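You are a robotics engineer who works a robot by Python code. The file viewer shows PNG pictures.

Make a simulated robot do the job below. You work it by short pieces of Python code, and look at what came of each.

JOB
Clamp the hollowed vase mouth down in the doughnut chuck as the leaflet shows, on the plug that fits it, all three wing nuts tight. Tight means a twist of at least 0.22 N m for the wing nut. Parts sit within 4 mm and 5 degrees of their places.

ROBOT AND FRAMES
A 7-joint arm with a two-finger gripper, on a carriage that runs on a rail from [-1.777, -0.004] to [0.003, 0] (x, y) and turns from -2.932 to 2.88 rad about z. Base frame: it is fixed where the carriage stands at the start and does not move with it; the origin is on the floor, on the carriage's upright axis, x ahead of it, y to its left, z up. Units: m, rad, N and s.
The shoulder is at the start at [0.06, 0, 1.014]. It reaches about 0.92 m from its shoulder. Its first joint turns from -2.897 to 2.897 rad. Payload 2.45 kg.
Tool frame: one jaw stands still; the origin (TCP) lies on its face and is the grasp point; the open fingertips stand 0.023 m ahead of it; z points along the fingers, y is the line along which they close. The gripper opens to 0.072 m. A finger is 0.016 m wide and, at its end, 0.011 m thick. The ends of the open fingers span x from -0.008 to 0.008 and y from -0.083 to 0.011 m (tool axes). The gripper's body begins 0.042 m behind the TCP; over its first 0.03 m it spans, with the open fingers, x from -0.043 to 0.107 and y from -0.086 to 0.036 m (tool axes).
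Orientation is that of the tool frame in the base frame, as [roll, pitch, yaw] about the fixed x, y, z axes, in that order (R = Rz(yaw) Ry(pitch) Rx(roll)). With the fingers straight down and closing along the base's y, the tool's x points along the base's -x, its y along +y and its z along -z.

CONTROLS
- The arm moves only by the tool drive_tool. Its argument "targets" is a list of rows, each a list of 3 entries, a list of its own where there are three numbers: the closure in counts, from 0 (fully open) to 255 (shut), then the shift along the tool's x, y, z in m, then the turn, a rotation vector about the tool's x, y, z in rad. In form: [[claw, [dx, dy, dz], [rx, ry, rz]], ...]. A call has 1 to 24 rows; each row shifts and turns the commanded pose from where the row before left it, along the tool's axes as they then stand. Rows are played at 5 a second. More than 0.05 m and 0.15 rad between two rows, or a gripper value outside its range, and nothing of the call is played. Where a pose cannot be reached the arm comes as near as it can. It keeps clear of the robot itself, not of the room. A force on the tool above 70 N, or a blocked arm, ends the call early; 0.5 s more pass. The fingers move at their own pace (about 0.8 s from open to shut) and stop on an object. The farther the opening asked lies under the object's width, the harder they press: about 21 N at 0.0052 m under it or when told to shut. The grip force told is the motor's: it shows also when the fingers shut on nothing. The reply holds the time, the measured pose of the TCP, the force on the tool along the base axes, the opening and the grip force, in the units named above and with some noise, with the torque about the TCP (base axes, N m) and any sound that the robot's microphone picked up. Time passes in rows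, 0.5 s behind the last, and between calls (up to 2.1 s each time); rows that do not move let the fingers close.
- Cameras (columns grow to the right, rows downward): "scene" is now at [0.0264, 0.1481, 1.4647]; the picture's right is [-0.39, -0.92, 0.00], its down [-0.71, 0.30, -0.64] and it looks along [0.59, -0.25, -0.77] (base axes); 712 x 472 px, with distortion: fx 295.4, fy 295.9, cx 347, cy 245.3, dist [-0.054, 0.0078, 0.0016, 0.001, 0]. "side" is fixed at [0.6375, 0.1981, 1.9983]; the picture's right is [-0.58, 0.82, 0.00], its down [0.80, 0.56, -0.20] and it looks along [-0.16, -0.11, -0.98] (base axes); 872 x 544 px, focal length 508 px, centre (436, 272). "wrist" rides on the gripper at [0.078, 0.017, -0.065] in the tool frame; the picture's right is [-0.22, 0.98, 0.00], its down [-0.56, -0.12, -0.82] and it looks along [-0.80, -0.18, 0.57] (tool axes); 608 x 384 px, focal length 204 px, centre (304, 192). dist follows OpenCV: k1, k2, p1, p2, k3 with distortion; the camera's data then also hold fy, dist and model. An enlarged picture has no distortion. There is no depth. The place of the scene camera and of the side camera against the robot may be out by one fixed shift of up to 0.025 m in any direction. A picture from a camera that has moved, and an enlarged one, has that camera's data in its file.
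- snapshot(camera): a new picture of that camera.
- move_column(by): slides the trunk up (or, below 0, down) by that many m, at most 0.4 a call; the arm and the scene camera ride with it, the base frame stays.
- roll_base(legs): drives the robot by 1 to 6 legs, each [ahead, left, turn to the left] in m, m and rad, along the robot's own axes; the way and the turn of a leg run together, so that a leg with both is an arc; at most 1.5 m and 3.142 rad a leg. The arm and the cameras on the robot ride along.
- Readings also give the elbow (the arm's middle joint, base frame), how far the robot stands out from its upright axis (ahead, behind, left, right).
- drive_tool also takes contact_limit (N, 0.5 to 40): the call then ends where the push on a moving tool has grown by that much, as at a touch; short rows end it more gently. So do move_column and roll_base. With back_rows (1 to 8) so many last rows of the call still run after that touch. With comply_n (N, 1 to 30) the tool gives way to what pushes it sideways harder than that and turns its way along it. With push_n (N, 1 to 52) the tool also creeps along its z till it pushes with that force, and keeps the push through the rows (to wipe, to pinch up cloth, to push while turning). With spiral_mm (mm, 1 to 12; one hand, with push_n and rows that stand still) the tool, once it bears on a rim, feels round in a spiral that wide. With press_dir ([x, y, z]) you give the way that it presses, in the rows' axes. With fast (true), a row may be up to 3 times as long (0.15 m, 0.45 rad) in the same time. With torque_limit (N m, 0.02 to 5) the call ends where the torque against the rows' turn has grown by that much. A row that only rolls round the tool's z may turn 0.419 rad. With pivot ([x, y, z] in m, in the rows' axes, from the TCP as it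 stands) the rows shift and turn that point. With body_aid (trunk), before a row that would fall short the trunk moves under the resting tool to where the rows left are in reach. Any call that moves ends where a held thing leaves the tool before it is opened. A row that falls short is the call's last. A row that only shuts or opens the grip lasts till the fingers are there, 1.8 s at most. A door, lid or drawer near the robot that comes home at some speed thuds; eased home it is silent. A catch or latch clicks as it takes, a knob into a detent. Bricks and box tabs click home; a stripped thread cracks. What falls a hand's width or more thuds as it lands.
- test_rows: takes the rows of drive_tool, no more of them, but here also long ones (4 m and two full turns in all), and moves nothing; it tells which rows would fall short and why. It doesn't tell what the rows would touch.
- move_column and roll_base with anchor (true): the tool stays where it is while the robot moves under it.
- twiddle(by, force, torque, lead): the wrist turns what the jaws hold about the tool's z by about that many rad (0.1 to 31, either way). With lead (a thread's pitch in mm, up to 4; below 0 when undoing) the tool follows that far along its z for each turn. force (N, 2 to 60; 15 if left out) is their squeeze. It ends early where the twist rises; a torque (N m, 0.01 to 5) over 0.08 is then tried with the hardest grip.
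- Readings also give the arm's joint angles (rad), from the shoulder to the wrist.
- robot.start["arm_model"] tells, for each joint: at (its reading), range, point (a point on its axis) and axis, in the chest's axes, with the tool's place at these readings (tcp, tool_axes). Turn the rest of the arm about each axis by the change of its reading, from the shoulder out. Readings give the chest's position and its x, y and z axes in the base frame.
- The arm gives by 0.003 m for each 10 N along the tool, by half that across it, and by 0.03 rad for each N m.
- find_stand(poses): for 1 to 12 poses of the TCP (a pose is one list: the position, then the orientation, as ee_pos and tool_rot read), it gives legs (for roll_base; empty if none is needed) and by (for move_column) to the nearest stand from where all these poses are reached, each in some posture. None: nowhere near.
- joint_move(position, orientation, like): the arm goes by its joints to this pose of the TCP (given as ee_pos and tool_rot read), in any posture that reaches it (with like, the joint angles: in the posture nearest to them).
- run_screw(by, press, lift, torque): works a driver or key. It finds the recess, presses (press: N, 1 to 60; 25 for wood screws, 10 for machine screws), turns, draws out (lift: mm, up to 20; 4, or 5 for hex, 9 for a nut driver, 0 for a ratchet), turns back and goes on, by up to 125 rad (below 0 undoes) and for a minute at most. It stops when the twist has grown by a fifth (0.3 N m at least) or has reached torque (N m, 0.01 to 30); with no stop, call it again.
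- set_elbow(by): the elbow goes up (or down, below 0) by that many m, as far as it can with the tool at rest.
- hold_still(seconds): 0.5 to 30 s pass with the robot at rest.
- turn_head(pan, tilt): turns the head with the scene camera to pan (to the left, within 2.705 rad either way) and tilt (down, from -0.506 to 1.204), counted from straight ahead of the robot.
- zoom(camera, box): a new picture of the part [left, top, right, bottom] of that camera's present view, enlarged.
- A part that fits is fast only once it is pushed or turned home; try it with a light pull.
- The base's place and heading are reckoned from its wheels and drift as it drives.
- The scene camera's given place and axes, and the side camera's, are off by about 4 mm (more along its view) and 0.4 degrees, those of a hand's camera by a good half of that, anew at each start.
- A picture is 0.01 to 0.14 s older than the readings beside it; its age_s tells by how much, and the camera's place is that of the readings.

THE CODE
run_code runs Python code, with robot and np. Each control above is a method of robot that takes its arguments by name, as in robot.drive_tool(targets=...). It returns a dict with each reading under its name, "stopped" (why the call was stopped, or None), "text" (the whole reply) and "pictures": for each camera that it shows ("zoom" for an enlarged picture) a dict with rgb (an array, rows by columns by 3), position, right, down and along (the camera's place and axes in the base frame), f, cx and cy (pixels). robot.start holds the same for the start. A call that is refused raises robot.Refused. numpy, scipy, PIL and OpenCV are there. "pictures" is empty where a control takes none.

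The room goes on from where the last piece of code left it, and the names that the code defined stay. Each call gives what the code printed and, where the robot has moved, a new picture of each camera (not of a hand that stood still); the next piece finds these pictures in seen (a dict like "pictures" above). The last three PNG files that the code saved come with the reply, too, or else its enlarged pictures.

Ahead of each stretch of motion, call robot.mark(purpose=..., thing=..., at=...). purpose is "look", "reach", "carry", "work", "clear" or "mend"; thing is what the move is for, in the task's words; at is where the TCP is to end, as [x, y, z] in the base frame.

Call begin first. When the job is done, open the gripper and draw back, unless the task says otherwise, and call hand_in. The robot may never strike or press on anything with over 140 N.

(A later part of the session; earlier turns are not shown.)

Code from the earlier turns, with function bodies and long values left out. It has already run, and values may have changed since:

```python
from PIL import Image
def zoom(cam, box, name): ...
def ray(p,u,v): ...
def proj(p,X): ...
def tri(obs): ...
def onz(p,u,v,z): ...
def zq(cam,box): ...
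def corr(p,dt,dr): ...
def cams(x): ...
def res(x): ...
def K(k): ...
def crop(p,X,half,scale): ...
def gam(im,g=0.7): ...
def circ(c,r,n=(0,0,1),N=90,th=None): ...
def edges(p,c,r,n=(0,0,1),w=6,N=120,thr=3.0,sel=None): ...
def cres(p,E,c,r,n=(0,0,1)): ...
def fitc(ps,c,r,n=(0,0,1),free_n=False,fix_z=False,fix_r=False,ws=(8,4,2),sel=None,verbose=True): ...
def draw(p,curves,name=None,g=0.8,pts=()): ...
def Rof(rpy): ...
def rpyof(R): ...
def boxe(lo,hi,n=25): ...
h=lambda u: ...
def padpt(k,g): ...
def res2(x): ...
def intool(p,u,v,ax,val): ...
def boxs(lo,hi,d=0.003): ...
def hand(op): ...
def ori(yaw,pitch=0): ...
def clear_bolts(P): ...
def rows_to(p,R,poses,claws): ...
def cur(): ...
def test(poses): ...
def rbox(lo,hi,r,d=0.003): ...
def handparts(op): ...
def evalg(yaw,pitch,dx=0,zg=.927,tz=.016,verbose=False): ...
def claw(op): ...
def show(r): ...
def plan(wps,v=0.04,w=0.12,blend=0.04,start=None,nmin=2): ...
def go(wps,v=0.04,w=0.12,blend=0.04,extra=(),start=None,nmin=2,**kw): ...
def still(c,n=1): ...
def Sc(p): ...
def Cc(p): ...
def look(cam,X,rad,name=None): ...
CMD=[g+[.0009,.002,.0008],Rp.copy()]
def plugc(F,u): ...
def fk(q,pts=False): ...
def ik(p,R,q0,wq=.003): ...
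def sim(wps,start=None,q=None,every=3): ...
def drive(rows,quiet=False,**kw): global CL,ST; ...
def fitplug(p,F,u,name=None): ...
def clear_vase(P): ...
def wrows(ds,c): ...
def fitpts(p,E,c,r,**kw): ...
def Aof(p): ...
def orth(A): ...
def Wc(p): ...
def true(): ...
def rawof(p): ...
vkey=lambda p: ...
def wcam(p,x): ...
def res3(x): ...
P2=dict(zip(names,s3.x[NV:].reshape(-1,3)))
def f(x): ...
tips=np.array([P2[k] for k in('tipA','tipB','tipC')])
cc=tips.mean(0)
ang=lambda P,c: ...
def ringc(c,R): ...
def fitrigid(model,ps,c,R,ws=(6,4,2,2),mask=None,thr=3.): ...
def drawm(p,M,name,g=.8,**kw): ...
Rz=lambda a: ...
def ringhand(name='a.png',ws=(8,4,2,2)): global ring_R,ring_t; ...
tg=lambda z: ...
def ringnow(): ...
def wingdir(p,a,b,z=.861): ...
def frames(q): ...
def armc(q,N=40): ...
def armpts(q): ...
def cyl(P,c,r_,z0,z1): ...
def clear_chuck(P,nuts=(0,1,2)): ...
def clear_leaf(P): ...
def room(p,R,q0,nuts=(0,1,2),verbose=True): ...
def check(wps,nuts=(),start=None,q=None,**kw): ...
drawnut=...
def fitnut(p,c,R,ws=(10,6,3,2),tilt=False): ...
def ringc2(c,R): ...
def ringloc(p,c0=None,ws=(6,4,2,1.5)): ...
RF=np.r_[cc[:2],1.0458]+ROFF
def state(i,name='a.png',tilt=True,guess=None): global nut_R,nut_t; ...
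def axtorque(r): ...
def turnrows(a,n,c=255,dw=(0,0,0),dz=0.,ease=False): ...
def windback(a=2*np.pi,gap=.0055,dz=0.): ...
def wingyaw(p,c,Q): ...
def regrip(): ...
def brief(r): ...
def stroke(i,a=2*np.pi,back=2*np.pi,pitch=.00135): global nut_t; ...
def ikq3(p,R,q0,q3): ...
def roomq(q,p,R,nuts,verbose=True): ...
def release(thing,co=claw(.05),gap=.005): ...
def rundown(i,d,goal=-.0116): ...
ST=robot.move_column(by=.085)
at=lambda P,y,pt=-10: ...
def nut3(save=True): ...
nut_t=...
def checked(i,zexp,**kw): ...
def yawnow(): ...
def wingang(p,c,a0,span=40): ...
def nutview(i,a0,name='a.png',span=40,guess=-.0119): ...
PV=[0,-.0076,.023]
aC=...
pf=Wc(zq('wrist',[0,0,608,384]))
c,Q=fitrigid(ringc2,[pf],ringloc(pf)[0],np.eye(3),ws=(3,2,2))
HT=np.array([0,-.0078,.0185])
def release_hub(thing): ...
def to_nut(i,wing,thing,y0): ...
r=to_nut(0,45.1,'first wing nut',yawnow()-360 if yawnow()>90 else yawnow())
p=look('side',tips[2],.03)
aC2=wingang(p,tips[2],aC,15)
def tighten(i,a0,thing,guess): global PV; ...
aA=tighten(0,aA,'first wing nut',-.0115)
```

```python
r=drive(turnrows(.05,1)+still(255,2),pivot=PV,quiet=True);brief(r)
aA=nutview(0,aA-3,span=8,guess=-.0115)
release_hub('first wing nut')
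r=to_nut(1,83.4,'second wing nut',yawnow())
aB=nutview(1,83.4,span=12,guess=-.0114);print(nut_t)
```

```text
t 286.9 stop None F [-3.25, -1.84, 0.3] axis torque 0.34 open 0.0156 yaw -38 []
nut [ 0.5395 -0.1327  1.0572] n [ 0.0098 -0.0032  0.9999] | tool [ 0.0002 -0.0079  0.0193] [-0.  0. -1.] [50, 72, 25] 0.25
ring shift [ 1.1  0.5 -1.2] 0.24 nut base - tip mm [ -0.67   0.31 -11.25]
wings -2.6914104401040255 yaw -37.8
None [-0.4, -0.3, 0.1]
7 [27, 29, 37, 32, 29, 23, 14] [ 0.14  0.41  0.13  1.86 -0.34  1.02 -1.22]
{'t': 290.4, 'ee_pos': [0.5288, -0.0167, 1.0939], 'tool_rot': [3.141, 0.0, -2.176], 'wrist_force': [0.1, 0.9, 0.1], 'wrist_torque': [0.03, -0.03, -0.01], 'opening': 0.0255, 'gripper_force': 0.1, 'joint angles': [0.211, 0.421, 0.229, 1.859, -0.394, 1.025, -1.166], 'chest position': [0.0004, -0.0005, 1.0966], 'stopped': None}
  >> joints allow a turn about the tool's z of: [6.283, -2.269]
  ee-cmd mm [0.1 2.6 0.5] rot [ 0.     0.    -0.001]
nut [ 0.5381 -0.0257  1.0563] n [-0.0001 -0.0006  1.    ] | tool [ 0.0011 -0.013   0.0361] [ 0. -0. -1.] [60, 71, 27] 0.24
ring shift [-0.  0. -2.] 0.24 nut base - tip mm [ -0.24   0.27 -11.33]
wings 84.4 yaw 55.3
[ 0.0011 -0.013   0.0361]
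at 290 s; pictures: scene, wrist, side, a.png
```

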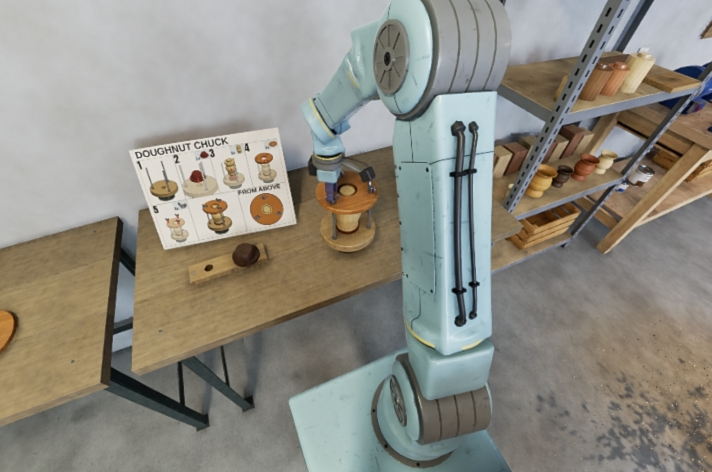

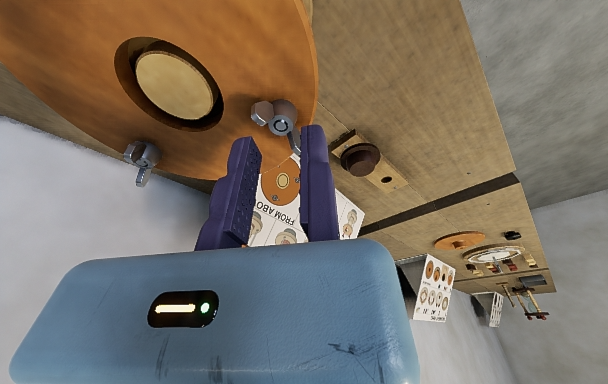

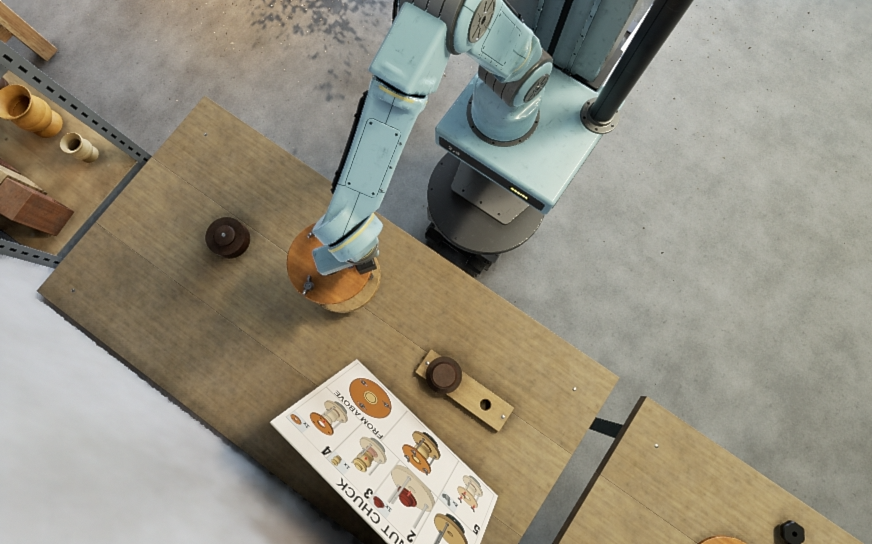

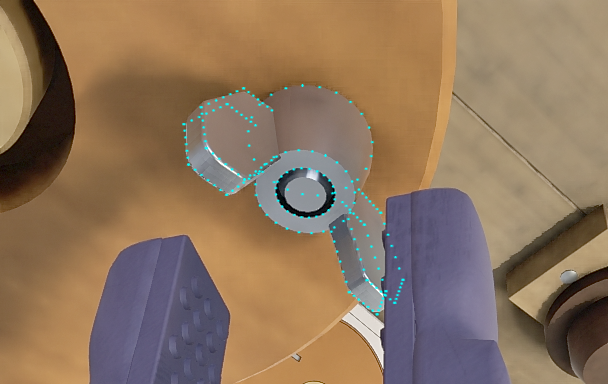

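```python
aB=tighten(1,aB,'second wing nut',-.0114);show(ST)
```

```text
nut [ 0.5382 -0.0256  1.0576] n [ 0.0014 -0.0015  1.    ] | tool [-0.0011 -0.0111  0.0172] [-0.  0. -1.] [59, 71, 26] 0.24
ring shift [-0.   0.1 -0.7] 0.24 nut base - tip mm [ -0.2    0.32 -11.24]
t 292.0 stop None F [0.3, 0.0, -0.7] axis torque 0.039 open 0.0153 yaw -305 []
t 294.8 stop stopped in row 7: the torque grew by the amount asked; the commanded pose is now the measured one F [0.0, 0.4, 0.6] axis torque 0.029 open 0.0153 yaw -335 []
t 295.6 stop None F [1.08, -0.09, -0.09] axis torque 0.253 open 0.0153 yaw -339 []
nut [ 0.5381 -0.0255  1.0567] n [-0.0053 -0.0006  1.    ] | tool [ 0.     -0.0079  0.0191] [-0.  0. -1.] [52, 70, 24] 0.24
ring shift [-0.5  0.3 -1.2] 0.25 nut base - tip mm [  0.18   0.19 -11.74]
wings 56.194419630689865 yaw 21.0
t 296.5 stop None F [-0.96, -1.54, 0.24] axis torque 0.26 open 0.0155 yaw -343 []
nut [ 0.5379 -0.0262  1.0564] n [-0.0013 -0.0007  1.    ] | tool [ 0.0001 -0.0079  0.0192] [-0.  0. -1.] [54, 70, 25] 0.24
ring shift [-0.7 -0.4 -1.5] 0.24 nut base - tip mm [  0.19   0.23 -11.69]
wings 52.28264460818252 yaw 16.6
t 297.4 stop None F [-3.06, -0.61, -0.22] axis torque 0.304 open 0.0155 yaw -348 []
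nut [ 0.5385 -0.0261  1.057 ] n [-0.0008 -0.0019  1.    ] | tool [ 0.     -0.0079  0.0192] [-0.  0. -1.] [54, 71, 26] 0.24
ring shift [-0.  -0.1 -0.8] 0.24 nut base - tip mm [  0.18   0.11 -11.8 ]
wings 47.9697991290836 yaw 11.8
t 298.3 stop None F [-2.39, -1.48, 0.69] axis torque 0.41 open 0.0155 yaw -352 []
nut [ 0.538  -0.0257  1.0571] n [-0.0031  0.0001  1.    ] | tool [ 0.     -0.008   0.0193] [-0. -0. -1.] [55, 70, 26] 0.23
ring shift [-0.7  0.1 -1. ] 0.24 nut base - tip mm [  0.3    0.24 -11.54]
wings 44.28720722462859 yaw 7.6
{'t': 298.3, 'ee_pos': [0.5384, -0.0181, 1.0761], 'tool_rot': [-3.14, 0.004, -3.009], 'wrist_force': [-2.4, -0.8, 0.6], 'mean force': [-2.39, -1.48, 0.69], 'wrist_torque': [0.02, 0.05, 0.39], 'opening': 0.0155, 'gripper_force': 20.7, 'joint angles': [0.052, 0.452, 0.023, 1.85, -0.274, 0.977, -0.415], 'chest position': [0.0002, 0.0005, 1.0971], 'stopped': None}
  >> joints allow a turn about the tool's z of: [5.585, -3.142]
at 298 s; pictures: scene, wrist, side, a.png
```

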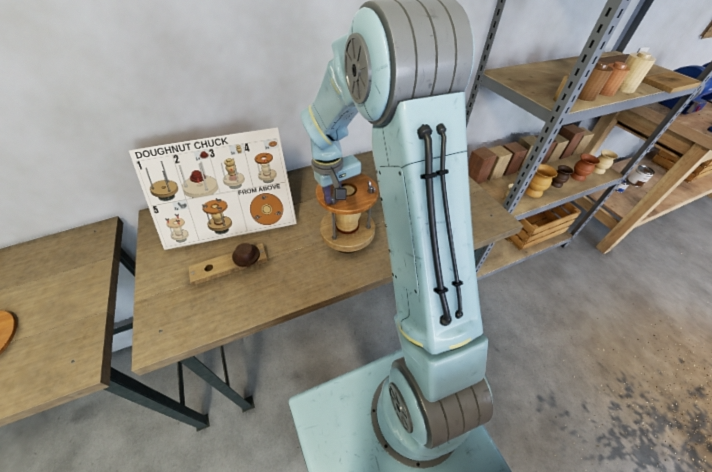

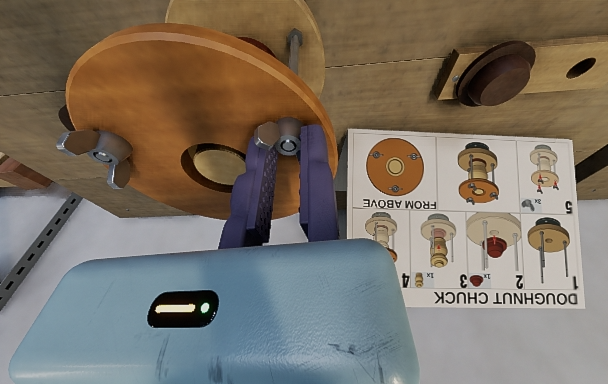

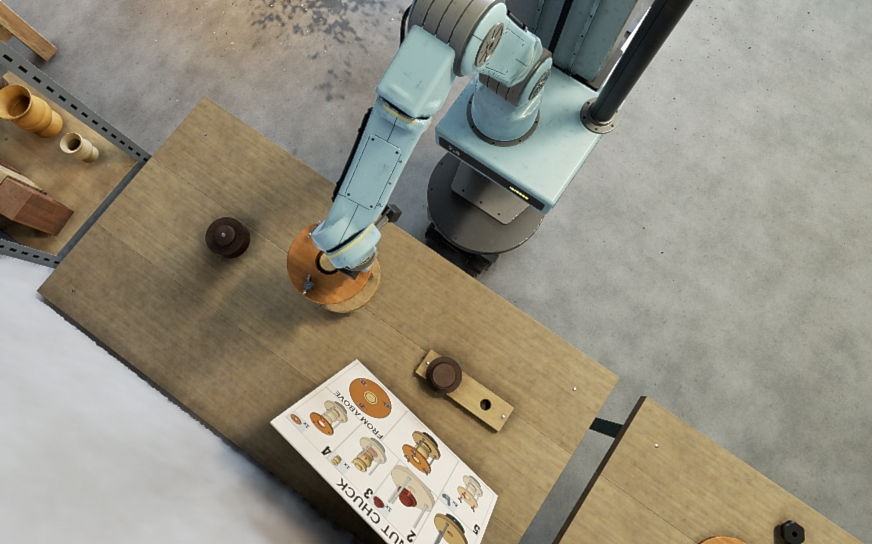

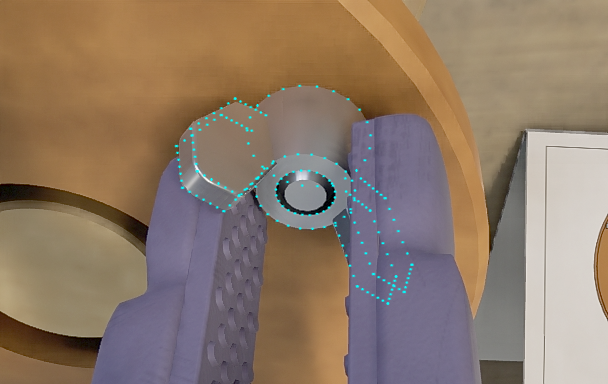

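```python
release_hub('second wing nut')
e,R=CMD;tgt=e+[-.10,-.03,.10]
robot.mark(purpose='clear',thing='doughnut chuck',at=tgt.tolist())
r=go([(e+[-.01,0,.04],R,claw(.05)),(tgt,R,0)],v=.03,blend=.02,start=CMD)
ps_=look('side',RF,.1);pc_=look('scene',RF-[0,0,.06],.13,'b.png');pw_=look('wrist',RF-[0,0,.03],.12,'c.png')
c,Q=fitrigid(ringc2,[ps_,pw_],RF,np.eye(3),ws=(4,3,2));print('ring',c-np.r_[cc[:2],0],np.degrees(np.arccos(Q[2,2])))
f_=fitc([ps_],np.r_[cc[:2],1.0426],.020,fix_z=True,ws=(4,2));print('vase foot off centre',f_[:2]-cc[:2])
for i,a in enumerate((aA,aB,aC)): print('wings',round(a,1),wingang(look('side',tips[i],.03),tips[i],a,15).round(1))
pd_=look('side',P2['darktop'],.06);fitc([pd_],[.6195,.2255,.8895],.024,fix_z=True,ws=(5,3,2))
Image.fromarray(ps_['rgb']).save('a.png')
```

```text
None [0.9, -1.0, 0.8]
{'t': 301.8, 'ee_pos': [0.4382, -0.0432, 1.2052], 'tool_rot': [-3.14, 0.007, -2.856], 'wrist_force': [0.2, 0.0, -0.4], 'wrist_torque': [0.0, 0.01, 0.0], 'opening': 0.072, 'gripper_force': 0.1, 'joint angles': [0.148, 0.084, 0.037, 1.955, -0.361, 1.29, -0.757], 'chest position': [0.0005, 0.0005, 1.0971], 'stopped': None}
  >> joints allow a turn about the tool's z of: [3.665, -2.269]
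  ee-cmd mm [ 1.   0.8 -1. ] rot [ 0.003 -0.002  0.004]
fit [ 0.5704 -0.0791  1.0456] rpy deg [  0.1   -0.05 147.89] [[162, 81], [154, 81]] med 0.28
ring [0.0007 0.0005 1.0456] 0.10879776164426772
circle [ 0.5695 -0.0788  1.0426  0.0196  0.     -0.    ] n [101] med 0.32
vase foot off centre [-0.0002  0.0009]
wings -2.7 -1.7
wings 44.3 43.8
wings 20.5 21.5
circle [0.6196 0.2254 0.8895 0.024  0.     0.    ] n [120] med 0.13
at 302 s; pictures: scene, wrist, side, b.png, c.png, a.png
```

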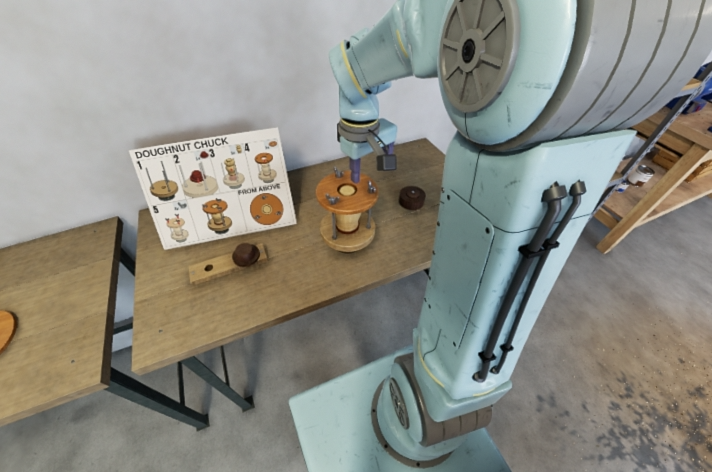

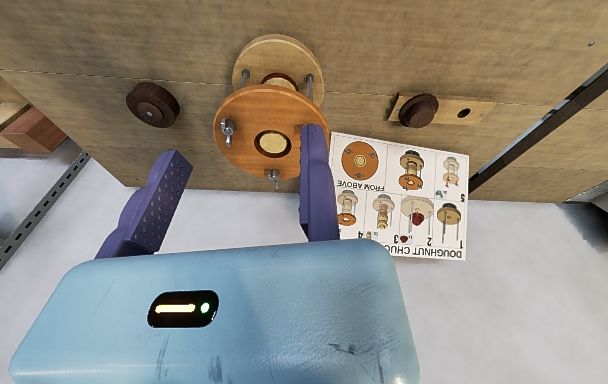

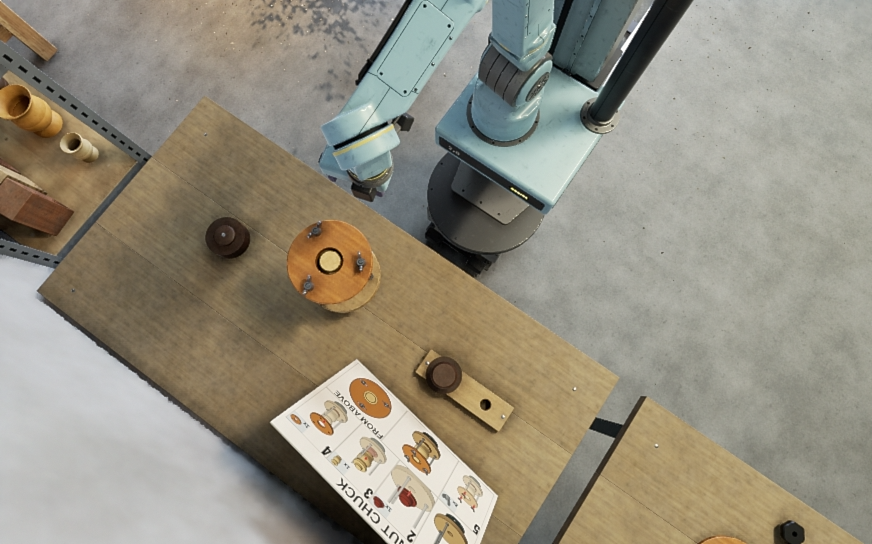

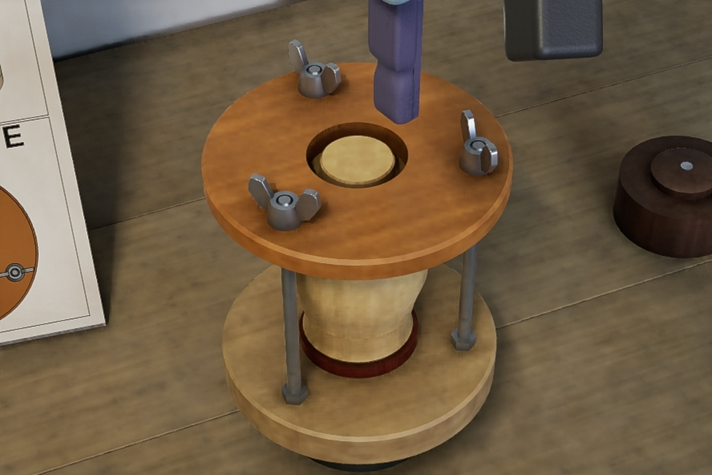

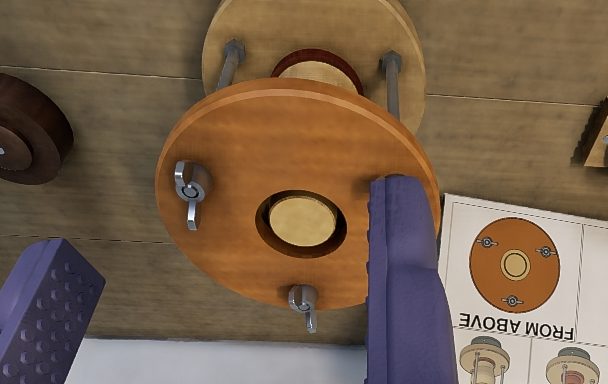

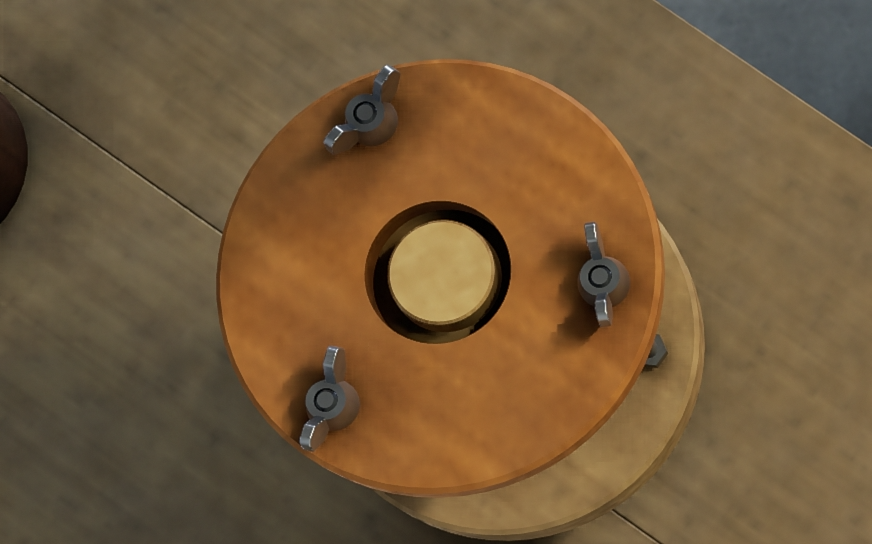

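Request:
hand_in()

```text
Handed in.
```

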